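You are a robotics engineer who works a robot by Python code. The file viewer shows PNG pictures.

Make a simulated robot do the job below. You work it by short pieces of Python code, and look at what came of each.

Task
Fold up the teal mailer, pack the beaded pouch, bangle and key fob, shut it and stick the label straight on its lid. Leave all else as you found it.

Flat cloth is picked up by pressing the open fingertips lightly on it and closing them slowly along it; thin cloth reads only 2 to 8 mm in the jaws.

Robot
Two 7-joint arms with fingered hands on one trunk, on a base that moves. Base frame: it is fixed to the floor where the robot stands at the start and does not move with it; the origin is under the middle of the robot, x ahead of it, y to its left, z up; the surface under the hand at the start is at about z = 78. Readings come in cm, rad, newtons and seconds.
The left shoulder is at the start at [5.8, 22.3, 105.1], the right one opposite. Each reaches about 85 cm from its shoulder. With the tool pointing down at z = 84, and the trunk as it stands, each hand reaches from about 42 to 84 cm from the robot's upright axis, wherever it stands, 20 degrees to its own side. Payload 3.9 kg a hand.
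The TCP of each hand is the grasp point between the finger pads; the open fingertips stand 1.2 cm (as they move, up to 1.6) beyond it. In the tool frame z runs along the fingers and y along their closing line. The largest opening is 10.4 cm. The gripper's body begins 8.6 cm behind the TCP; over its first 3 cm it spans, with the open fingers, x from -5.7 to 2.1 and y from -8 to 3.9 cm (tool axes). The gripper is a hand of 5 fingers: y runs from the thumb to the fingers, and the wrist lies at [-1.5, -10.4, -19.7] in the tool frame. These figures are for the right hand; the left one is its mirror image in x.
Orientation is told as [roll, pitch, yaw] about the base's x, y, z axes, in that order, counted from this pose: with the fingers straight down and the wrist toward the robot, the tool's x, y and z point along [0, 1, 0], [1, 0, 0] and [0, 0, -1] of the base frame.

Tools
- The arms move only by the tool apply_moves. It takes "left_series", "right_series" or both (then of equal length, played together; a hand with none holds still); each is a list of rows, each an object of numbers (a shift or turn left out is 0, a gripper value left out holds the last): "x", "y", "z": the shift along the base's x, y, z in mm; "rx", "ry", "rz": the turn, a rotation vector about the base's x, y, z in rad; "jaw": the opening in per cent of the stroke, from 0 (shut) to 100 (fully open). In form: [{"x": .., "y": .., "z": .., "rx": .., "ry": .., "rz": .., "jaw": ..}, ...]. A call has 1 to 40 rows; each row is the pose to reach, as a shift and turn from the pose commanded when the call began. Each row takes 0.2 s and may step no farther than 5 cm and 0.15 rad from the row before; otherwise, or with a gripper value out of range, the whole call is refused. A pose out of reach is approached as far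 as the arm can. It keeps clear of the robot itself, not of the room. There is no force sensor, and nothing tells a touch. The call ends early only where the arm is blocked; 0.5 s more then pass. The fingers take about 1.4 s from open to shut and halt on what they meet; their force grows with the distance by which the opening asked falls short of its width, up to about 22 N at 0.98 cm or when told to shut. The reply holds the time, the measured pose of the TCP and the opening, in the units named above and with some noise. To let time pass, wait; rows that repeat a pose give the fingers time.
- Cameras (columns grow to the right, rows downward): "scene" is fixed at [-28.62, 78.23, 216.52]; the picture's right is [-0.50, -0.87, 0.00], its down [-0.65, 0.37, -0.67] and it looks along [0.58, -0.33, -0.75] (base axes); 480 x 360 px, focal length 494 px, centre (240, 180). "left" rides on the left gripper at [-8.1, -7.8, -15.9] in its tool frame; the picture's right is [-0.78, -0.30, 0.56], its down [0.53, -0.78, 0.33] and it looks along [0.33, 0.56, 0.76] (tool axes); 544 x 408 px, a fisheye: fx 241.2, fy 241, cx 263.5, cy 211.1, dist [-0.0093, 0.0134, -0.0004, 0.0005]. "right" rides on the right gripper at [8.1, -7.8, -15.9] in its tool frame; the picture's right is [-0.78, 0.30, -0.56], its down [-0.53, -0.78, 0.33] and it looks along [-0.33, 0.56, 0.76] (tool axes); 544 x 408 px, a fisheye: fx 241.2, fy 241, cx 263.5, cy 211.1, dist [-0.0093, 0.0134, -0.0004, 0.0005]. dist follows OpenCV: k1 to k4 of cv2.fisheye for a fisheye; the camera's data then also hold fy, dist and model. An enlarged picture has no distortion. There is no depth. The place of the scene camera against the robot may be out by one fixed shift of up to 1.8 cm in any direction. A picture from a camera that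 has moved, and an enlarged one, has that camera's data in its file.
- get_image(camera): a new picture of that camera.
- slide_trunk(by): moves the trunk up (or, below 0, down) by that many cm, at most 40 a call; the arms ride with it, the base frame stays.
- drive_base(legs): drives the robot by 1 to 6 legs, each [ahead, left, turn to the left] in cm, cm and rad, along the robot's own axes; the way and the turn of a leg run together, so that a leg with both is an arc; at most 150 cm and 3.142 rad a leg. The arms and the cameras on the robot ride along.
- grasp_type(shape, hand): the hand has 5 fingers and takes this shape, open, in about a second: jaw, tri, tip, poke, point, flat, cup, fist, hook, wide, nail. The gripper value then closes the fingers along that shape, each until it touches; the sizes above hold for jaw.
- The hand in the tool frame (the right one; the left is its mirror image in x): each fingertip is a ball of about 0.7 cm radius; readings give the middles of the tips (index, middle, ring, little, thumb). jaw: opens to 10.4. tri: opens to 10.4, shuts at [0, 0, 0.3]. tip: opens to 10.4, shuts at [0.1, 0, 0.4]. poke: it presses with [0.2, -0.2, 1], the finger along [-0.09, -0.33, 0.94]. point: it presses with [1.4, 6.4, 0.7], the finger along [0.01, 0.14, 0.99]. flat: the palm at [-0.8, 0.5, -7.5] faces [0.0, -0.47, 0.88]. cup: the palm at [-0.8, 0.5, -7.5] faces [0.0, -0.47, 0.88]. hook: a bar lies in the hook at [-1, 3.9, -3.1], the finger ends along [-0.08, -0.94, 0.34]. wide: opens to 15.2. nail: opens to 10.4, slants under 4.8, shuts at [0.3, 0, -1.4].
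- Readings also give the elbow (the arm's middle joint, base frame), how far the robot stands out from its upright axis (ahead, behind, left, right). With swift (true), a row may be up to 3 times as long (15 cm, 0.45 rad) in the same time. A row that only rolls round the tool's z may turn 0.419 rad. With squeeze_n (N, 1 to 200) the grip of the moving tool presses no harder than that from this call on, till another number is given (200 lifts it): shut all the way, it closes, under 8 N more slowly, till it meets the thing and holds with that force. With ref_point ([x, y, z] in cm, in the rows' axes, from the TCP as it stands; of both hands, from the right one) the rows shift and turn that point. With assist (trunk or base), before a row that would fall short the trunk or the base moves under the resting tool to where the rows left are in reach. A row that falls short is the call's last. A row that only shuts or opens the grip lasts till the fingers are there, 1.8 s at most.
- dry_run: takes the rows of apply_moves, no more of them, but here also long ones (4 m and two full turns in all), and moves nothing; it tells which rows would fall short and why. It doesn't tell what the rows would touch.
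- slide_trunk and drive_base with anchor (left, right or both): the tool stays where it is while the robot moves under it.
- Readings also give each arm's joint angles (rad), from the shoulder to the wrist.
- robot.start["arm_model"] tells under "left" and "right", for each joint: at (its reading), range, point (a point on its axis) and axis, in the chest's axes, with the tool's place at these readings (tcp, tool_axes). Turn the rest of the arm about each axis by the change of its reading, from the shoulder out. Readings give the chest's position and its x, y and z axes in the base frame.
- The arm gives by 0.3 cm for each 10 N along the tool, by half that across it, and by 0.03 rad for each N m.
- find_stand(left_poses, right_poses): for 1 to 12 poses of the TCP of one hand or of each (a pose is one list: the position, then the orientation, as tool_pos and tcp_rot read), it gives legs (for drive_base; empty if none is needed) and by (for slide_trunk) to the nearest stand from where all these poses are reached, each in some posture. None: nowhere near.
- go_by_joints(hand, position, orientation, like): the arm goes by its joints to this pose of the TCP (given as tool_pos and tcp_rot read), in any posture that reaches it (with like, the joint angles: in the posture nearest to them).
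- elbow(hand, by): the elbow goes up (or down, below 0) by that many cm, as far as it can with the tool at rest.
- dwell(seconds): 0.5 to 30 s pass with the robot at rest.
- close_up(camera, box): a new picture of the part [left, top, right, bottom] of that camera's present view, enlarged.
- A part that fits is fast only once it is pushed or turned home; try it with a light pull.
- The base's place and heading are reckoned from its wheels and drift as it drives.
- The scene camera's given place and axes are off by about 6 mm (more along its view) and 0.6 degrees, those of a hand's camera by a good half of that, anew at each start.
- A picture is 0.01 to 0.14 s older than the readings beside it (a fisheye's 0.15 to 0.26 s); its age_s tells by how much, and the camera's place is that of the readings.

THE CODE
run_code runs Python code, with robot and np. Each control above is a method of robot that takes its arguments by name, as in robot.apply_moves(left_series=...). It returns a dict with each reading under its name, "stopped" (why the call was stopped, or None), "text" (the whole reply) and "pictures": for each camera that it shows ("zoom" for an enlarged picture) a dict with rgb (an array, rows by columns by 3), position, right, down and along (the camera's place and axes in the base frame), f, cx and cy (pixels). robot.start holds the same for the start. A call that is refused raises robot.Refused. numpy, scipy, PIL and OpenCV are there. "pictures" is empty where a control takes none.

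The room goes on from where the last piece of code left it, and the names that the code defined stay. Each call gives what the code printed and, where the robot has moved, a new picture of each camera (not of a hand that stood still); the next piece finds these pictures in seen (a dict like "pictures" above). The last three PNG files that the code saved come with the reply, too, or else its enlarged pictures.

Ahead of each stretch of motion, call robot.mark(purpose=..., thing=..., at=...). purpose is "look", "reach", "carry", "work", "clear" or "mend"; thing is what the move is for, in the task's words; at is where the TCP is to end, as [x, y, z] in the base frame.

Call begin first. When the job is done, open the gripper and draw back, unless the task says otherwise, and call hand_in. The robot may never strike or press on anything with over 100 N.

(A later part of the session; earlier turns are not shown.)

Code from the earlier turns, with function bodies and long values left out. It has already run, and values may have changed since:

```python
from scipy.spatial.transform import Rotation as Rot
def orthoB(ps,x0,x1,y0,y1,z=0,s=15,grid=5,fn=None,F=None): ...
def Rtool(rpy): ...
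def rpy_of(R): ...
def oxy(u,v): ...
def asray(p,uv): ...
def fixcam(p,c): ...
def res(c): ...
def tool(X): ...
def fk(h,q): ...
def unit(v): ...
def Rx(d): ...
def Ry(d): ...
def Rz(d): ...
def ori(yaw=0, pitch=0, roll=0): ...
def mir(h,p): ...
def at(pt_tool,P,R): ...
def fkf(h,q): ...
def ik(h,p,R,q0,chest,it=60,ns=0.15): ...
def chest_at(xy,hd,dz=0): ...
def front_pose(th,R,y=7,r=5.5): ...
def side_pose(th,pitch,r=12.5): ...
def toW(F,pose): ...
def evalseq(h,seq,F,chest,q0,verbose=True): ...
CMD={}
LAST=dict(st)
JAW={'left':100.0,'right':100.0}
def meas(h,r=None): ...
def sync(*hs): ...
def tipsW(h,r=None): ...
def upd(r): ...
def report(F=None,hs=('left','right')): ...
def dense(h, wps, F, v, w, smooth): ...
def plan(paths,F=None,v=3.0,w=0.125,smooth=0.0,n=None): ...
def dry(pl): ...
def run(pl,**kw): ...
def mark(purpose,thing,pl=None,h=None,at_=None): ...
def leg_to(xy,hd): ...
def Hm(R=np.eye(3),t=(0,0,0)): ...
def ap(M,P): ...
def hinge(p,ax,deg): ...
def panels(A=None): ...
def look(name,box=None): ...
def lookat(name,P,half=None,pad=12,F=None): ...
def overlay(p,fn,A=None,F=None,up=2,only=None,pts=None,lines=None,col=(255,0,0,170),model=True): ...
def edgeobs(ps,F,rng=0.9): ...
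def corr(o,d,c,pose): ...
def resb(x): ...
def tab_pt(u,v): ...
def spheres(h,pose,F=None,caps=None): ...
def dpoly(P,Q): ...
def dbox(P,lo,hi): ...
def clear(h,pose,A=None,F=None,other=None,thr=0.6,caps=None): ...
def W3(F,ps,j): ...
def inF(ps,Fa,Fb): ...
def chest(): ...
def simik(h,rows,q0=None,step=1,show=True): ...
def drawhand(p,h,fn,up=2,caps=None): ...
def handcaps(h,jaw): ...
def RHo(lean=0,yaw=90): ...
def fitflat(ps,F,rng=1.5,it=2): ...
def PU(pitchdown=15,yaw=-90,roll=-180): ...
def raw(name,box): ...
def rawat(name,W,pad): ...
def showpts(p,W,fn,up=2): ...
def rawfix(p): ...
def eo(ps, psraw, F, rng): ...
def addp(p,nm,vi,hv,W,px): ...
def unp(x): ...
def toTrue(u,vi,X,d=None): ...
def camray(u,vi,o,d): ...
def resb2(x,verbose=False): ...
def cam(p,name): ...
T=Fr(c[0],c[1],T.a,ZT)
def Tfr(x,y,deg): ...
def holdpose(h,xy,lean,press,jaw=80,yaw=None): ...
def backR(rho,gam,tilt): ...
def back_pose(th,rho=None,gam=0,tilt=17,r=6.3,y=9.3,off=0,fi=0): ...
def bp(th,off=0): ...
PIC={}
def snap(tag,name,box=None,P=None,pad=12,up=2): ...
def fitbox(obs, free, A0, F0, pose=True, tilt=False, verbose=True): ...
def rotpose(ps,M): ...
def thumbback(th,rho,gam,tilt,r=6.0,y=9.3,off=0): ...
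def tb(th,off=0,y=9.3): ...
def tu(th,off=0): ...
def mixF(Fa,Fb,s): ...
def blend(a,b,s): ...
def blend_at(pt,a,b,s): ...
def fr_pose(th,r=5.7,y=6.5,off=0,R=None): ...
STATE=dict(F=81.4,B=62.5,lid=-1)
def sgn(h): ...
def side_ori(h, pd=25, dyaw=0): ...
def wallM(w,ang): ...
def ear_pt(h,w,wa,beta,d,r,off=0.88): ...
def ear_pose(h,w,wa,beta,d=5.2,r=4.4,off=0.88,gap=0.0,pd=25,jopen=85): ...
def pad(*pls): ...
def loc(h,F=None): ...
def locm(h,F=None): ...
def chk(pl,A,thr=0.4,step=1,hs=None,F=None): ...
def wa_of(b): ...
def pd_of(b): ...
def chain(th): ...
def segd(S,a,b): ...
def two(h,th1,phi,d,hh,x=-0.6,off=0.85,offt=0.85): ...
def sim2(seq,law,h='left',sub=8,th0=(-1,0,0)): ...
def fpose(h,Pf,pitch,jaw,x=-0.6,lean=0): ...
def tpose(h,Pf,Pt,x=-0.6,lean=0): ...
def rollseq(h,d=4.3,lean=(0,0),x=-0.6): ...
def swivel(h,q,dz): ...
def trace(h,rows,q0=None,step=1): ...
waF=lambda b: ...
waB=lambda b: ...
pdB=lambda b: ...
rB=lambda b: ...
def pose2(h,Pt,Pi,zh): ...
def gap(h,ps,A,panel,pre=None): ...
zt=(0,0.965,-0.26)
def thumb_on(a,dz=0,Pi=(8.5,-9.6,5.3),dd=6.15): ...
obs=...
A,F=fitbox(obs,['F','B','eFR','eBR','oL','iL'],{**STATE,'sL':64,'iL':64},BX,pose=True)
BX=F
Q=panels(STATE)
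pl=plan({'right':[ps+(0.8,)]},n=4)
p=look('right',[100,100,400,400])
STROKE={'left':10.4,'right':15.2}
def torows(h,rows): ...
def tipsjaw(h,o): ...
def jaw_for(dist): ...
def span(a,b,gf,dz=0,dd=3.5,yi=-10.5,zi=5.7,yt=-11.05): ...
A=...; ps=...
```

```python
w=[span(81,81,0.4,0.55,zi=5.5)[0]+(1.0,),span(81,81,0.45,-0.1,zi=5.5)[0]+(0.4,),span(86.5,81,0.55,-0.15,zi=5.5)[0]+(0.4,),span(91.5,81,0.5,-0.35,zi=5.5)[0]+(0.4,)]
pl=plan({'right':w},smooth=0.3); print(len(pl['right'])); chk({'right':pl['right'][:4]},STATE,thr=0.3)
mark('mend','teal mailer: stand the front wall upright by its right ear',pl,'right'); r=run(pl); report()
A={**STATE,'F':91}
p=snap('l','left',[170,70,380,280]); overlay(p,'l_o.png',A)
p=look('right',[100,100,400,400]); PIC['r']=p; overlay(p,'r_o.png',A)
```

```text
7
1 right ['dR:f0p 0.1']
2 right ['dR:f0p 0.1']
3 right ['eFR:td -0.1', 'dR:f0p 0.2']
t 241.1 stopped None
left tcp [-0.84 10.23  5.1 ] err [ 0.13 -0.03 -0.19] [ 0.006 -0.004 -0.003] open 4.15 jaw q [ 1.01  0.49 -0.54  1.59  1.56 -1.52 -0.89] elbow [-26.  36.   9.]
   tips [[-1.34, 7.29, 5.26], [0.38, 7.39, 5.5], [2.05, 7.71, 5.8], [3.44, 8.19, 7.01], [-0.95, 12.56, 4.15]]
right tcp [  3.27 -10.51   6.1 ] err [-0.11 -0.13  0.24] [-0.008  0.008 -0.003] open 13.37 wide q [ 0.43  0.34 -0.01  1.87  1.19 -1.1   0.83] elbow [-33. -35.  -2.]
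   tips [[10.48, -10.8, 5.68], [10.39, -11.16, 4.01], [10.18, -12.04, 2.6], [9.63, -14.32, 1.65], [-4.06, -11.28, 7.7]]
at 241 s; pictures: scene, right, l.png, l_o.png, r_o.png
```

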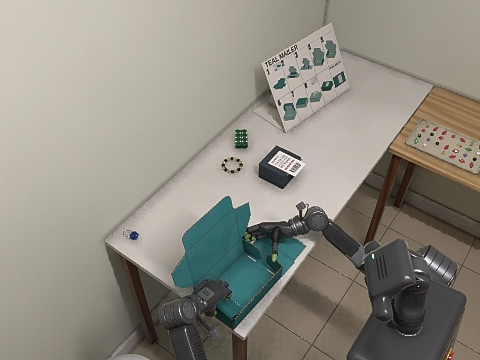

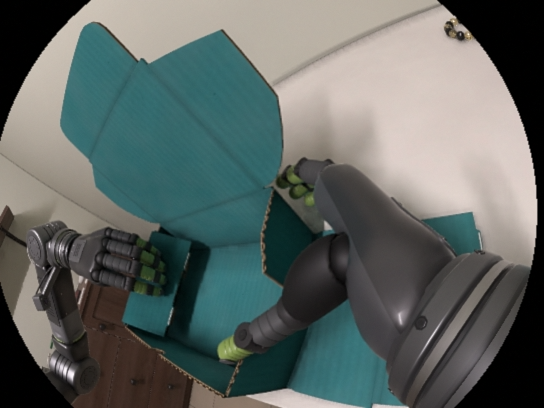

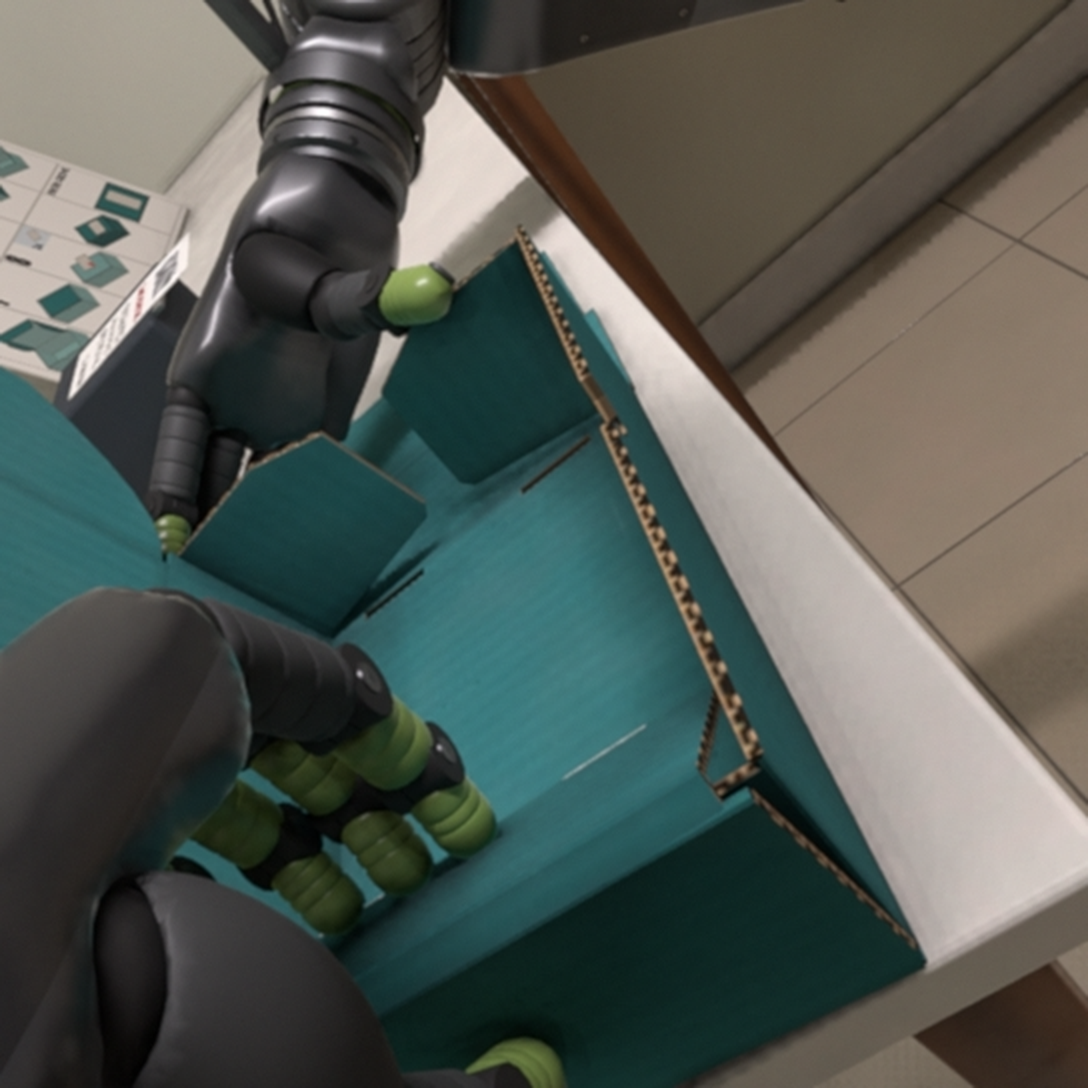

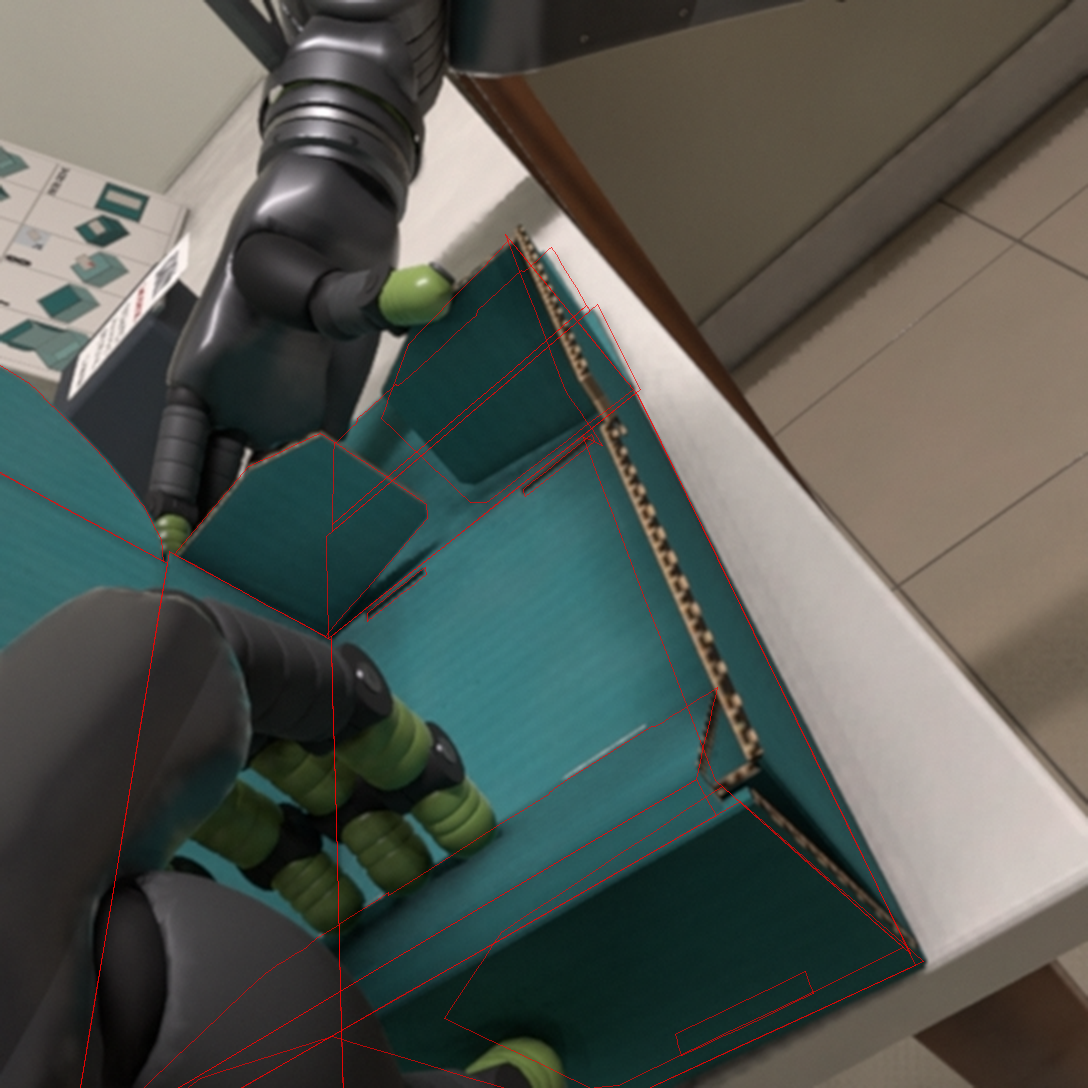

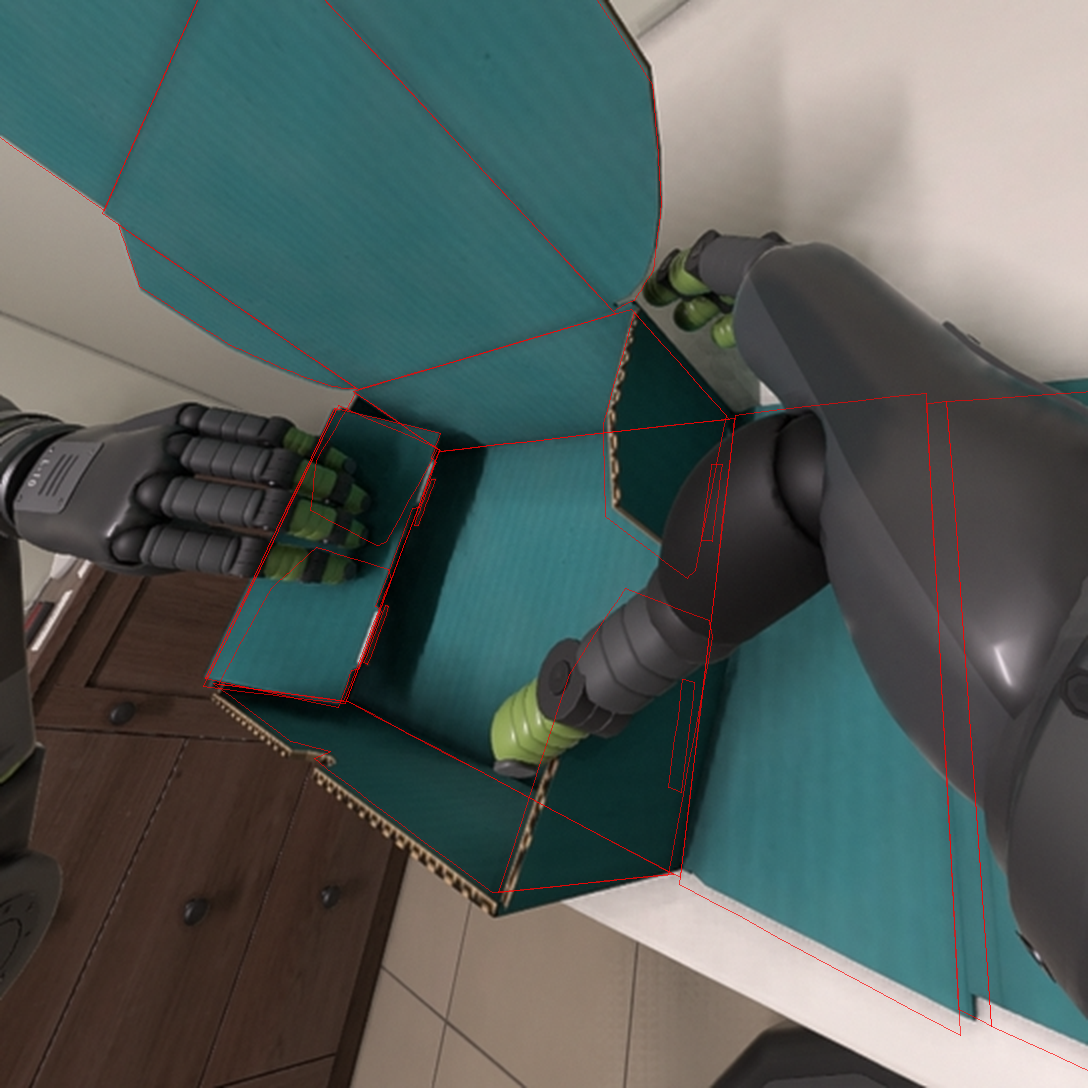

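```python
ps,P,Pi,_=span(91.5,87,0.0,-0.45,zi=5.55); print(P,Pi,ps[2])
pl=plan({'right':[ps]},n=5)
mark('mend','teal mailer: stand both long walls upright',pl,'right'); r=run(pl); report()
A={**STATE,'F':89,'B':87,'eFR':80}
p=snap('l','left',[170,70,380,280]); overlay(p,'l_o.png',A)
p=snap('r','right',[100,100,400,400]); overlay(p,'r_o.png',A)
```

```text
[ -3.807 -11.05    6.949] [  9.018 -10.5     5.55 ] 110.1354450864393
t 242.7 stopped None
left tcp [-0.85 10.25  5.12] err [ 0.11 -0.01 -0.17] [ 0.006 -0.004 -0.003] open 4.08 jaw q [ 1.01  0.49 -0.54  1.59  1.56 -1.52 -0.89] elbow [-26.  36.   9.]
   tips [[-1.36, 7.3, 5.28], [0.43, 7.61, 5.51], [2.03, 7.72, 5.82], [3.42, 8.21, 7.03], [-1.04, 12.68, 4.24]]
right tcp [  2.44 -10.87   6.05] err [-0.15 -0.    0.09] [-0.009  0.004 -0.002] open 11.61 wide q [ 0.41  0.35 -0.    1.89  1.21 -1.11  0.83] elbow [-34. -35.  -3.]
   tips [[8.93, -10.64, 5.65], [8.57, -10.92, 3.97], [8.45, -11.83, 2.51], [8.13, -14.05, 1.61], [-4.05, -11.16, 7.2]]
at 243 s; pictures: scene, right, l_o.png, r.png, r_o.png
```

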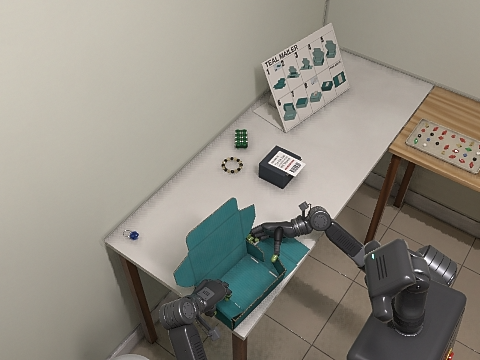

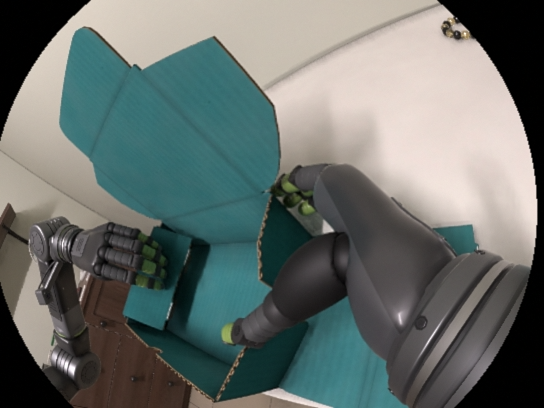

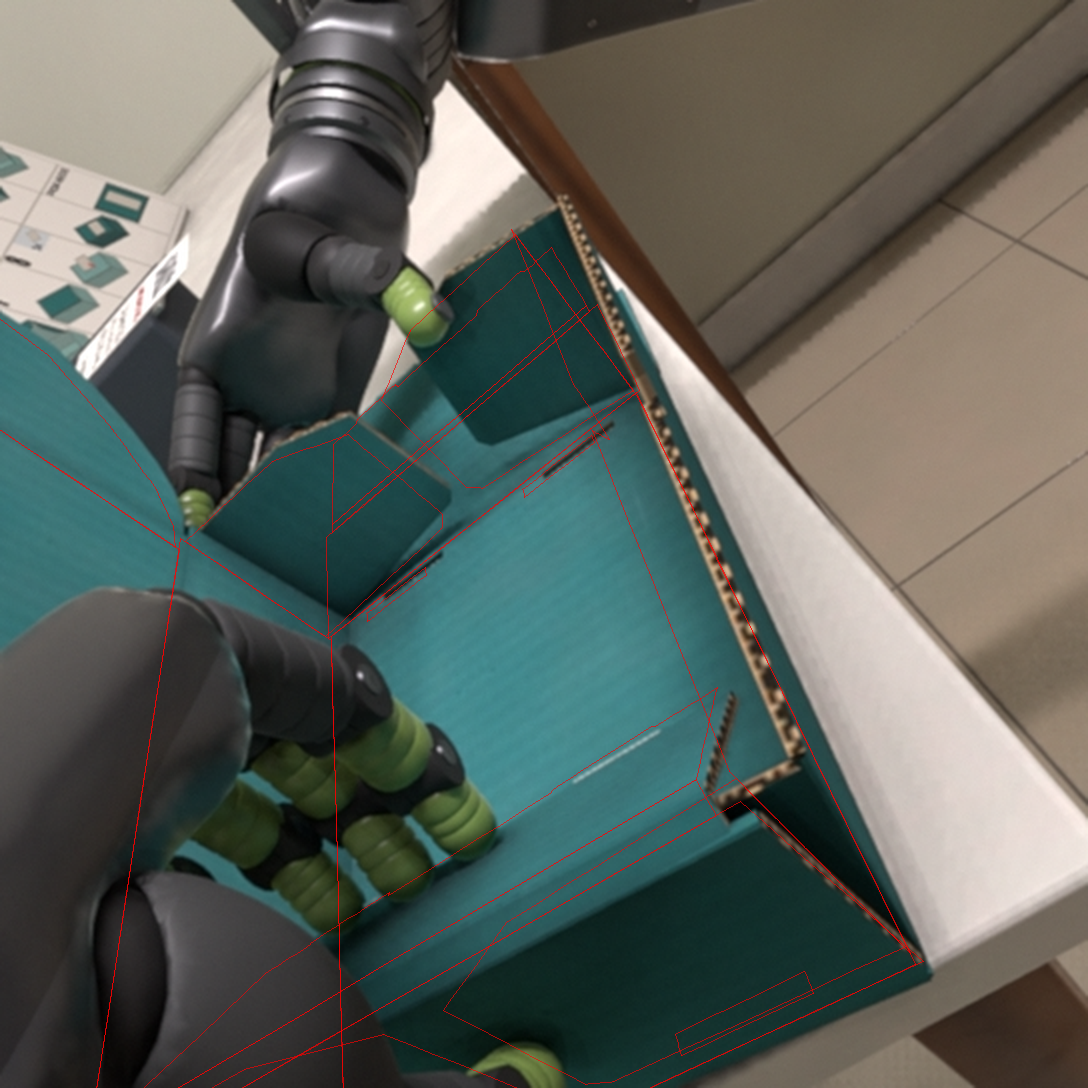

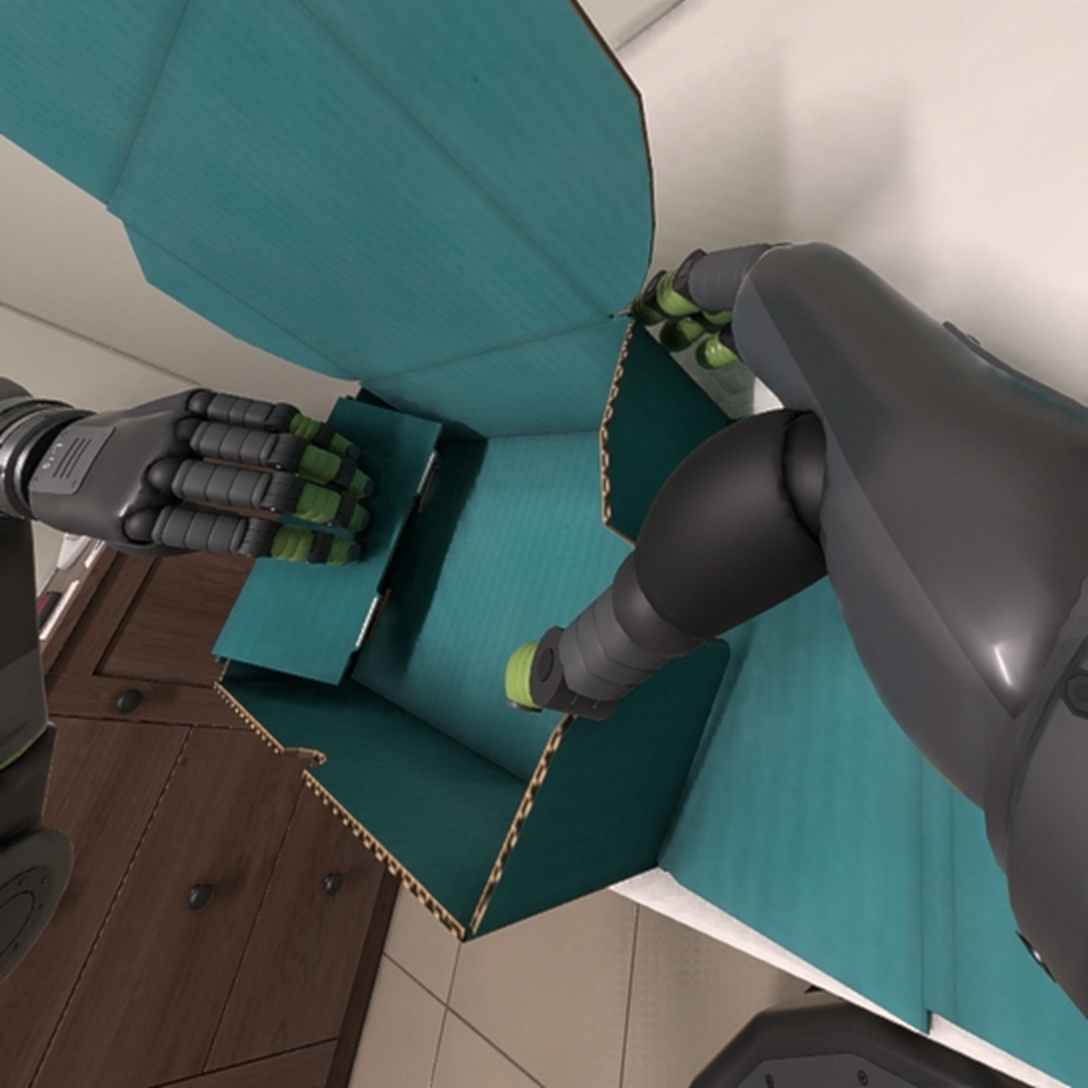

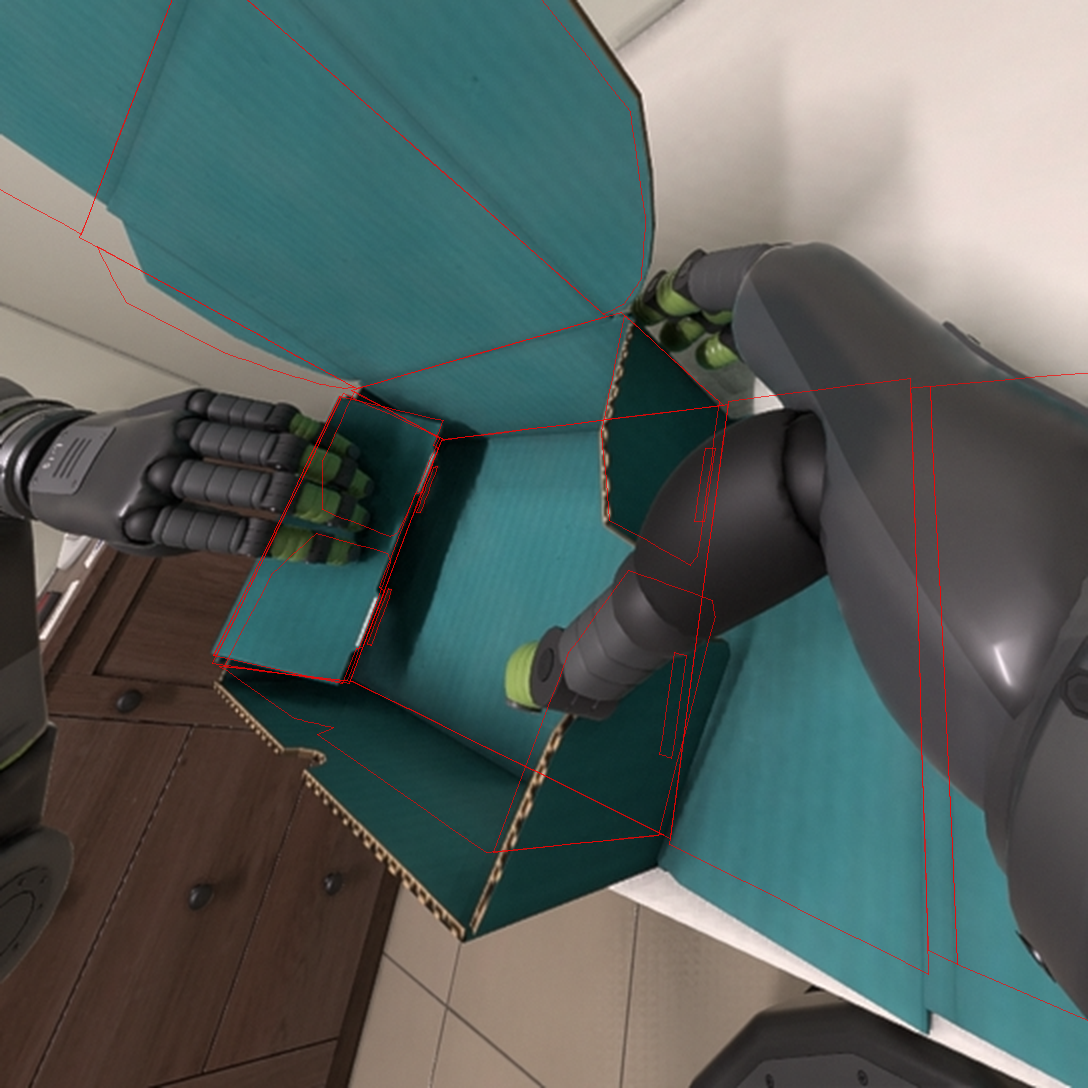

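```python
p=snap('s','scene',[190,225,300,335])
obs=[('l','F',6,563,197),('l','F',2,797,758),('l','eFR',2,488,443),('l','eFR',4,445,278),('l','B',3,196,527),('l','eBR',3,350,413),('l','eBR',2,449,487),('l','base',1,350,618),('l','oL',0,932,977),('l','iL',11,734,694),('l','oL',3,758,814),
('r','F',2,217,684),('r','F',6,464,938),('r','iL',0,215,655),('r','iL',11,338,684),('r','iL',1,340,398),('r','B',3,633,316),('r','B',2,360,380),('r','oR',0,668,873),('r','eBR',3,606,525),('r','oR',3,930,1035)]
A,F=fitbox(obs,['F','B','eFR','eBR','oL','iL'],STATE,BX,pose=True); BX=F; STATE.update({k:A[k] for k in ('F','B','eFR','eBR','oL')}); STATE['sL']=STATE['iL']=(A['sL']+A['iL'])/2
report(); Q=panels(STATE); overlay(PIC['s'],'s_o.png',STATE); overlay(PIC['r'],'r_o.png',STATE)
print(T.l(BX.w(Q['base'])).round(1))
```

```text
l F 6 0.2;  l F 2 0.2;  l eFR 2 0.38;  l eFR 4 0.11;  l B 3 0.24;  l eBR 3 0.15;  l eBR 2 0.03;  l base 1 0.11;  l oL 0 0.19;  l iL 11 0.01;  l oL 3 0.14;  r F 2 0.23;  r F 6 0.07;  r iL 0 0.13;  r iL 11 0.17;  r iL 1 0.08;  r B 3 0.12;  r B 2 0.14;  r oR 0 0.28;  r eBR 3 0.13;  r oR 3 0.23;
pose in T [  9.82 -12.34  -0.03] -7.1 tilt [ 0. -0.] {'F': np.float64(83.0), 'B': np.float64(82.2), 'eFR': np.float64(73.1), 'eBR': np.float64(86.4), 'oL': np.float64(84.8), 'iL': np.float64(67.5)}
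t 242.7 stopped None
left tcp [-0.76 10.37  5.13] err [ 0.12 -0.01 -0.17] [ 0.007 -0.003 -0.003] open 4.08 jaw q [ 1.01  0.49 -0.54  1.59  1.56 -1.52 -0.89] elbow [-27.  35.   9.]
   tips [[-1.15, 7.41, 5.29], [0.62, 7.78, 5.52], [2.22, 7.96, 5.84], [3.59, 8.5, 7.04], [-1.04, 12.8, 4.25]]
right tcp [  3.33 -10.6    6.06] err [-0.15 -0.01  0.09] [-0.009  0.003 -0.002] open 11.61 wide q [ 0.41  0.35 -0.    1.89  1.21 -1.11  0.83] elbow [-32. -36.  -3.]
   tips [[9.8, -10.13, 5.66], [9.45, -10.42, 3.98], [9.37, -11.34, 2.52], [9.13, -13.57, 1.62], [-3.15, -11.14, 7.21]]
[[  0.9 -22.9   0.1]
 [ 15.8 -24.7   0.1]
 [ 18.7  -1.8   0.1]
 [  3.8   0.1   0.1]]
at 243 s; pictures: s.png, s_o.png, r_o.png
```

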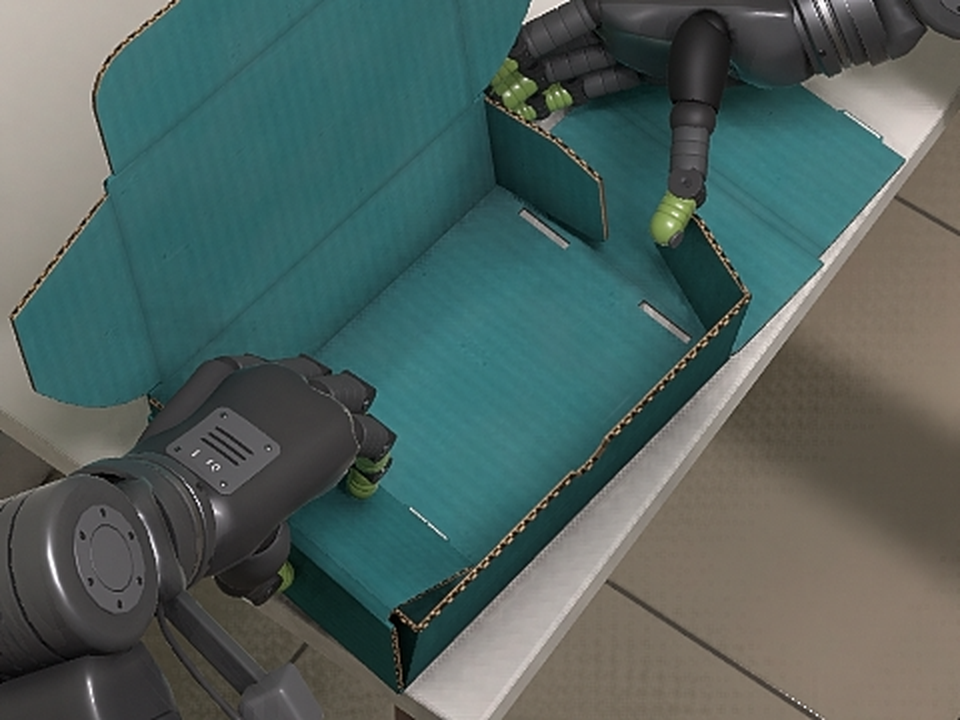

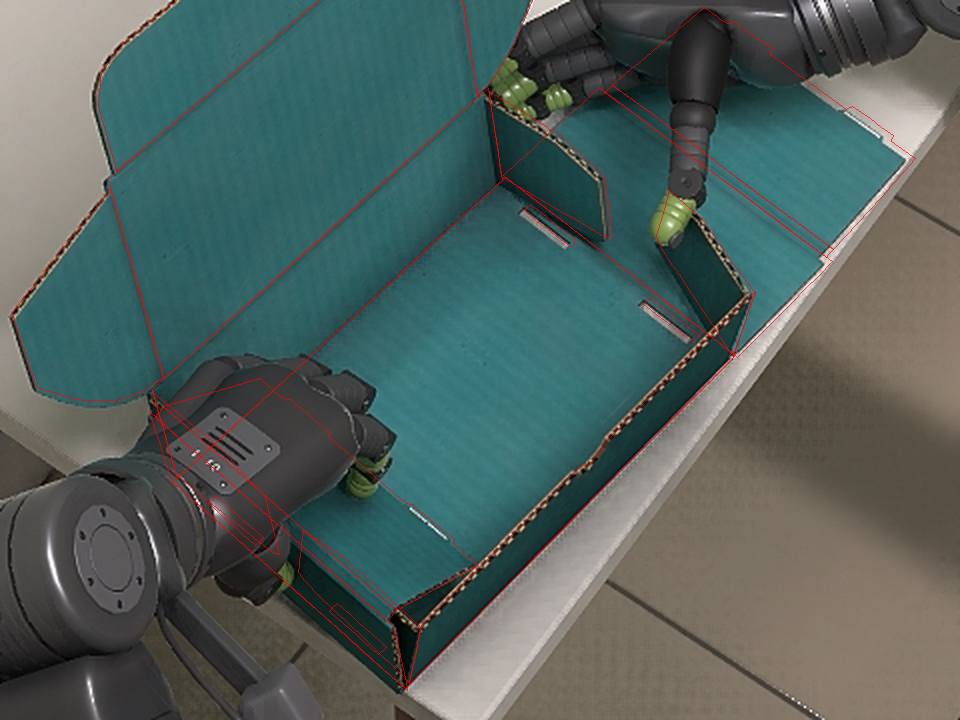

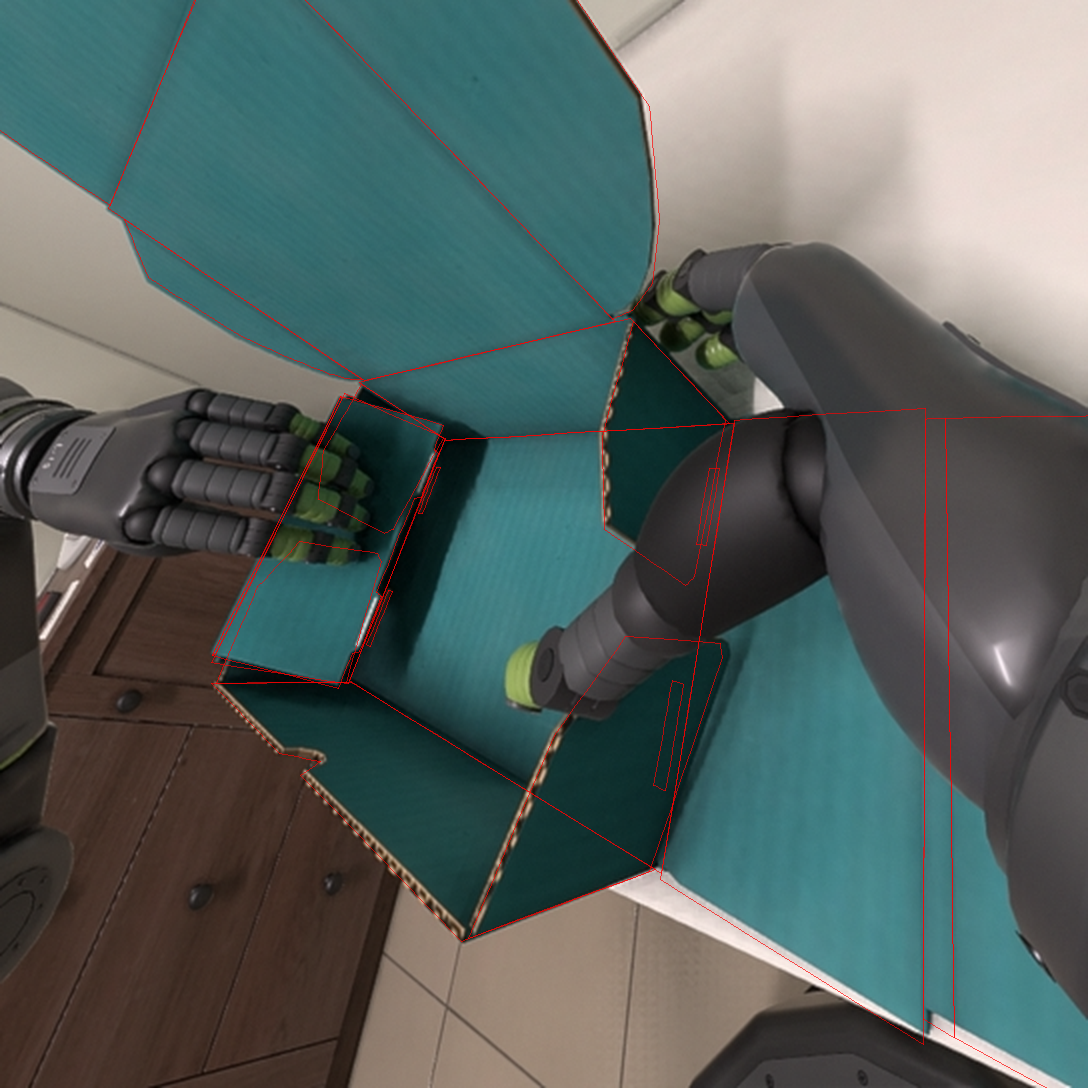

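```python
def err(h):
    p,R=meas(h); return BX.R.T@(p-CMD[h][0])
for st in ([(89,140,4.7,4.7),(89.5,150,4.7,4.5)],[(90,161,4.7,4.2)]):
    wps=[tpose('left',*two('left',t1,ph,d,hh),x=-0.8,lean=2) for t1,ph,d,hh in st]; print([(round(w[1]),round(w[0][2])) for w in wps])
    pl=plan({'left':[w[0]+(0.5,) for w in wps]},smooth=0.4,w=0.06)
    mark('work','teal mailer: roll left inner wall down into its slots',pl,'left'); r=run(pl); e=err('left'); print(st[-1],e.round(2),LAST['left_opening'])
    if e[2]>0.2 or e[1]<-0.45: break
report()
A={**STATE,'oL':89,'sL':st[-1][1]/2,'iL':st[-1][1]/2}
p=snap('l','left',[220,130,400,310]); overlay(p,'l_o.png',A)
p=snap('r','right',[90,190,250,350]); overlay(p,'r_o.png',A)
```

```text
[(0, 35), (-6, 30)]
(89.5, 150, 4.7, 4.5) [ 0.2  -0.19  0.11] 3.14
[(-12, 23)]
(90, 161, 4.7, 4.2) [ 0.09 -0.37  0.51] 3.01
t 246.0 stopped None
left tcp [-0.97 10.03  4.61] err [ 0.09 -0.37  0.51] [-0.015 -0.005 -0.007] open 3.01 jaw q [ 1.22  0.41 -0.79  1.57  1.34 -1.72 -0.79] elbow [-22.  33.  13.]
   tips [[-1.54, 8.01, 3.87], [0.13, 7.81, 3.94], [1.78, 8.23, 4.37], [3.21, 7.69, 5.5], [-0.95, 12.04, 4.65]]
right tcp [  3.37 -10.86   5.94] err [-0.11 -0.27 -0.03] [-0.006  0.004  0.   ] open 11.51 wide q [ 0.41  0.35 -0.    1.89  1.21 -1.11  0.82] elbow [-32. -36.  -3.]
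   tips [[9.78, -10.28, 5.53], [9.49, -10.67, 3.86], [9.41, -11.58, 2.4], [9.18, -13.8, 1.49], [-2.96, -11.41, 7.19]]
at 246 s; pictures: scene, left, l_o.png, r.png, r_o.png
```

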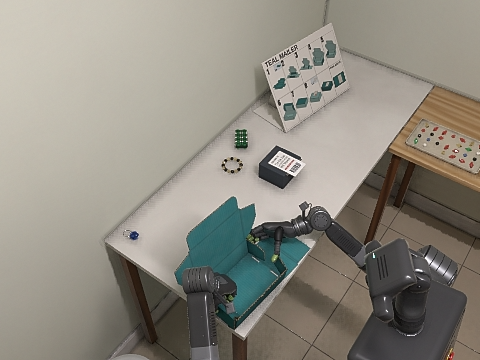

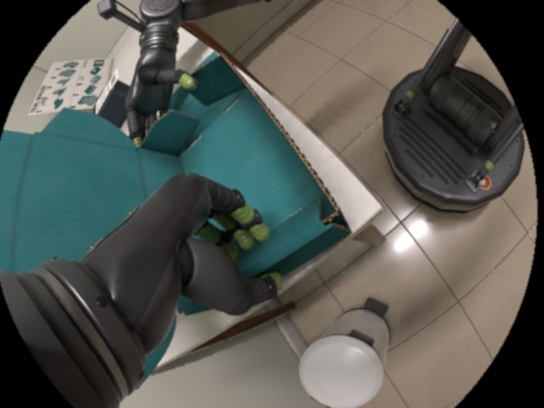

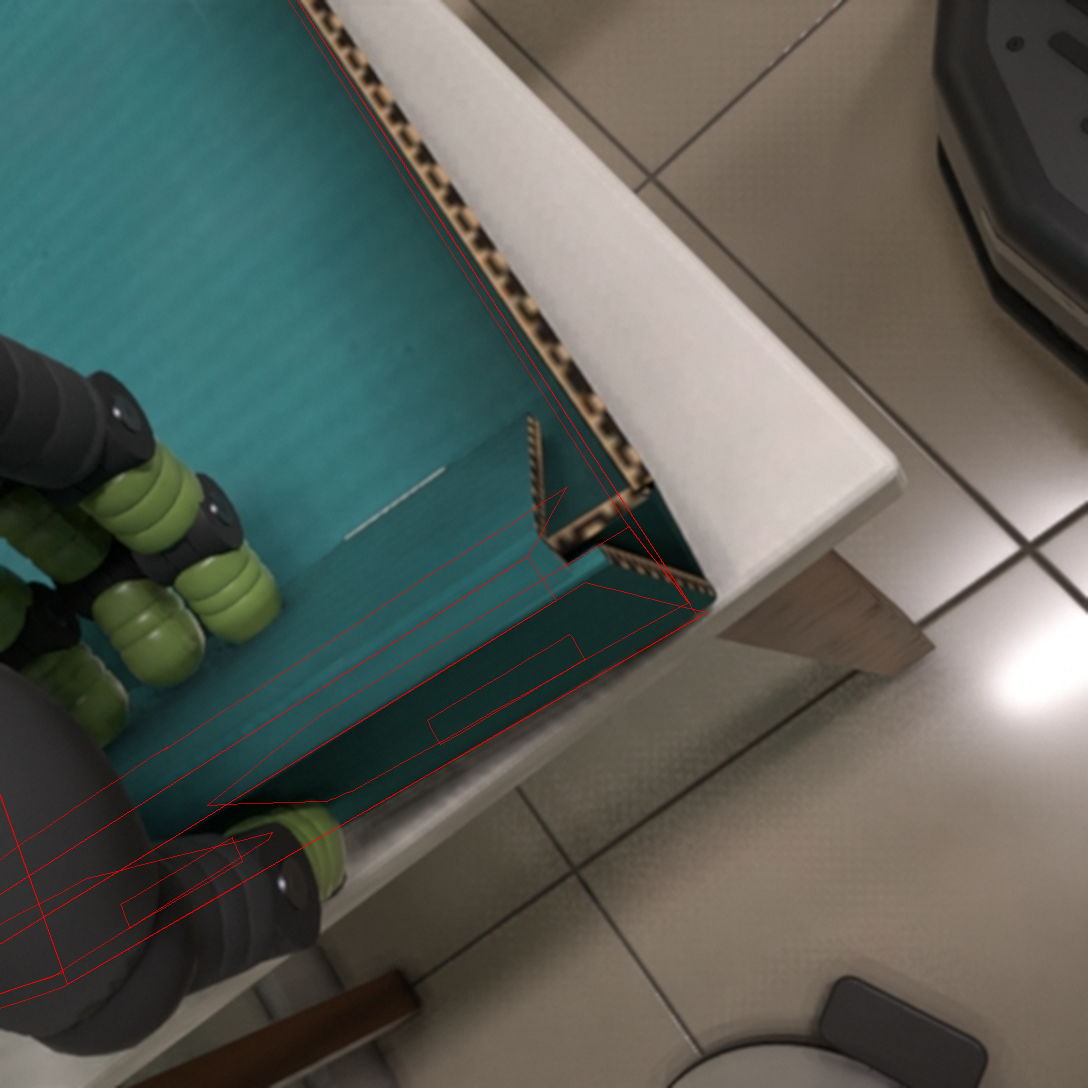

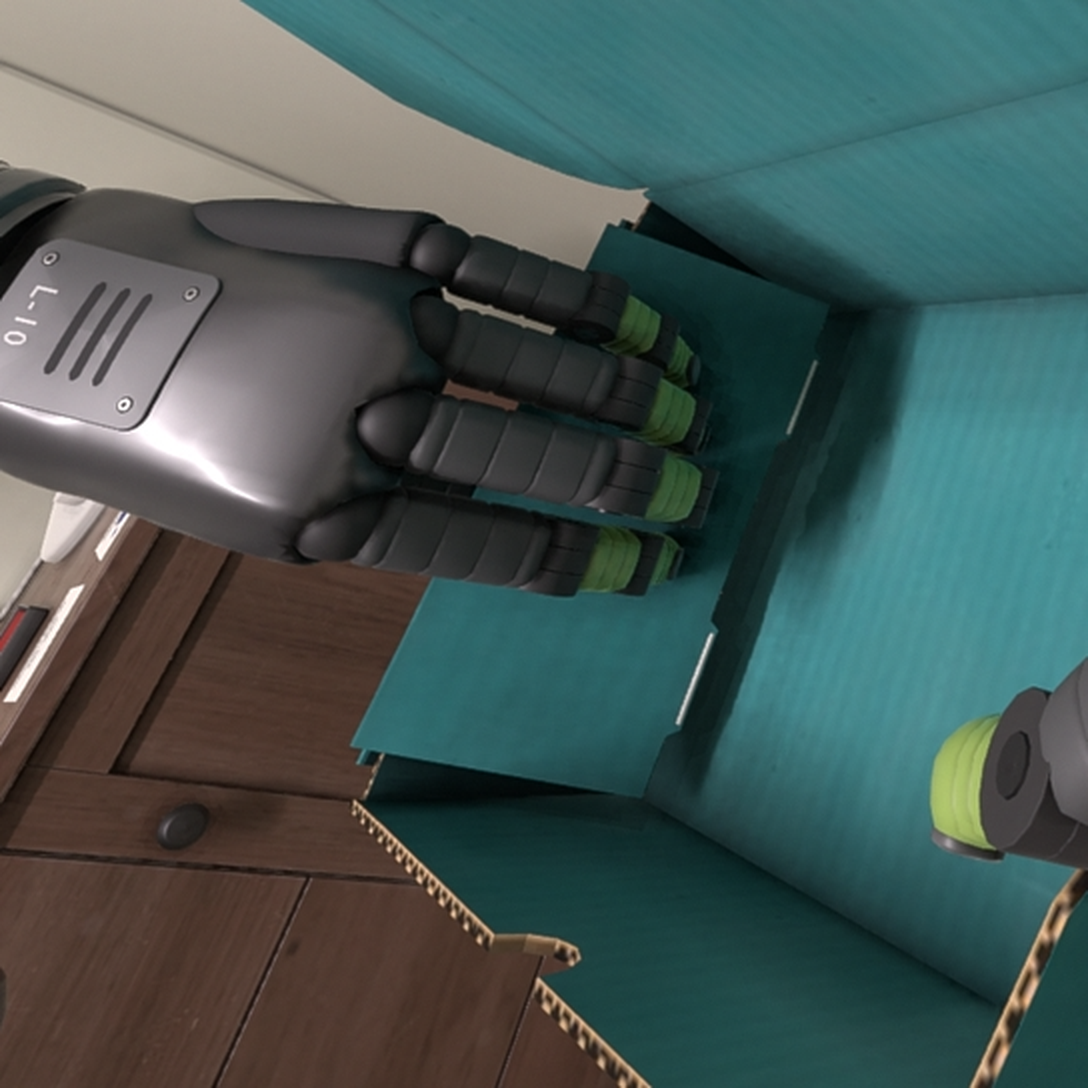

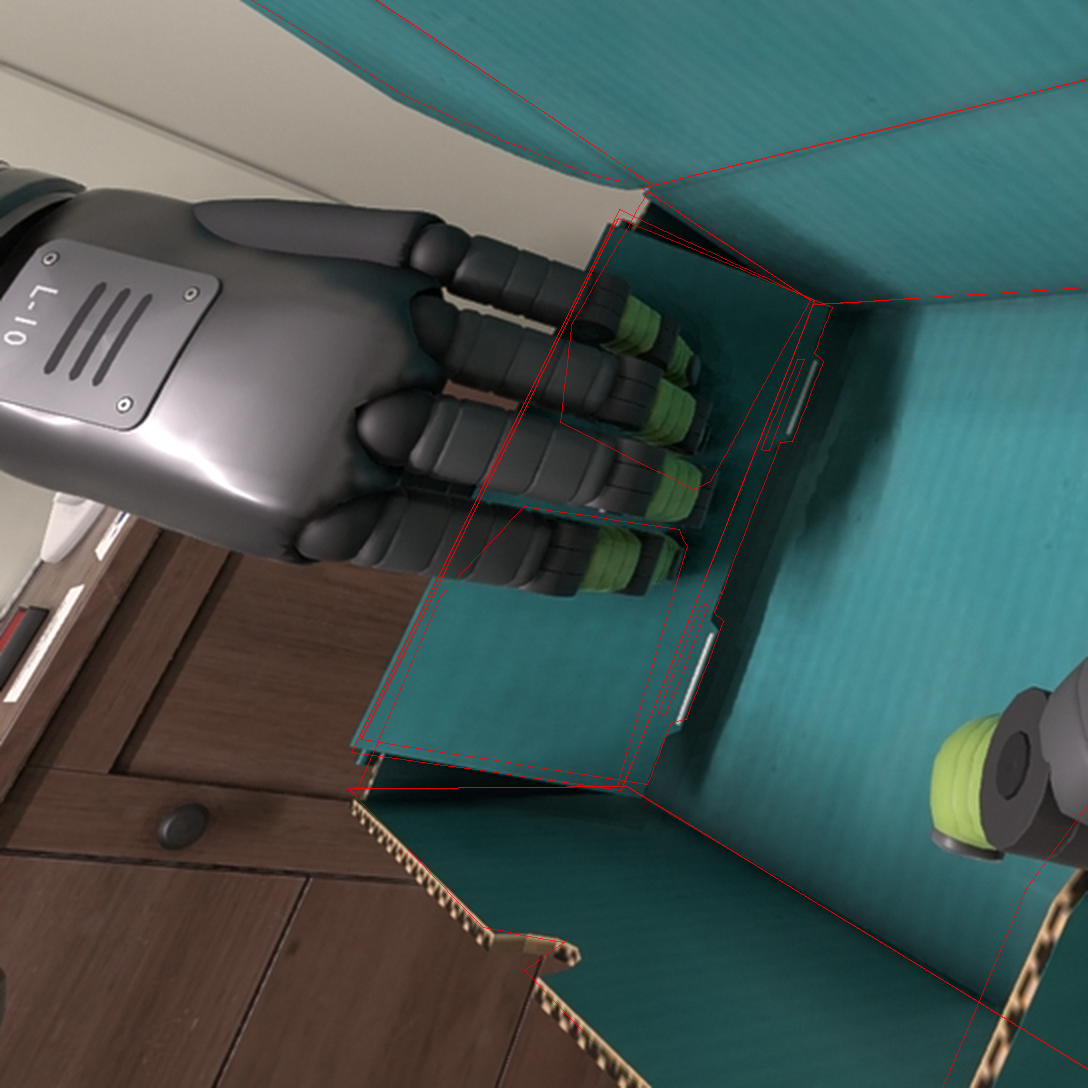

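```python
p=snap('l2','left',[290,190,360,260]); p=snap('r2','right',[150,205,200,255]); p=snap('s','scene',[190,225,300,335])
obs=[('l','F',2,643,488),('l','iL',11,533,416),('l','oL',3,606,550),('l','oL',0,714,600),('l','iL',0,540,532),
('r','F',2,356,805),('r','iL',0,352,745),('r','iL',11,645,795),('r','iL',1,608,226),('r','B',2,647,190),('r','iL',2,830,305),('r','F',3,490,942),('r','F',5,540,985)]
A,F=fitbox(obs,['F','B','oL','sL','iL'],{**STATE,'oL':88,'sL':76,'iL':76},BX,pose=True)
overlay(PIC['s'],'s_o.png',A,F)
```

```text
l F 2 0.05;  l iL 11 0.08;  l oL 3 0.13;  l oL 0 0.17;  l iL 0 0.05;  r F 2 0.23;  r iL 0 0.13;  r iL 11 0.13;  r iL 1 0.06;  r B 2 0.1;  r iL 2 0.01;  r F 3 0.08;  r F 5 0.19;
pose in T [  9.78 -12.46  -0.03] -6.0 tilt [-0. -0.] {'F': np.float64(82.3), 'B': np.float64(79.9), 'oL': np.float64(88.2), 'sL': np.float64(67.3), 'iL': np.float64(85.1)}
at 246 s; pictures: r2.png, s.png, s_o.png
```

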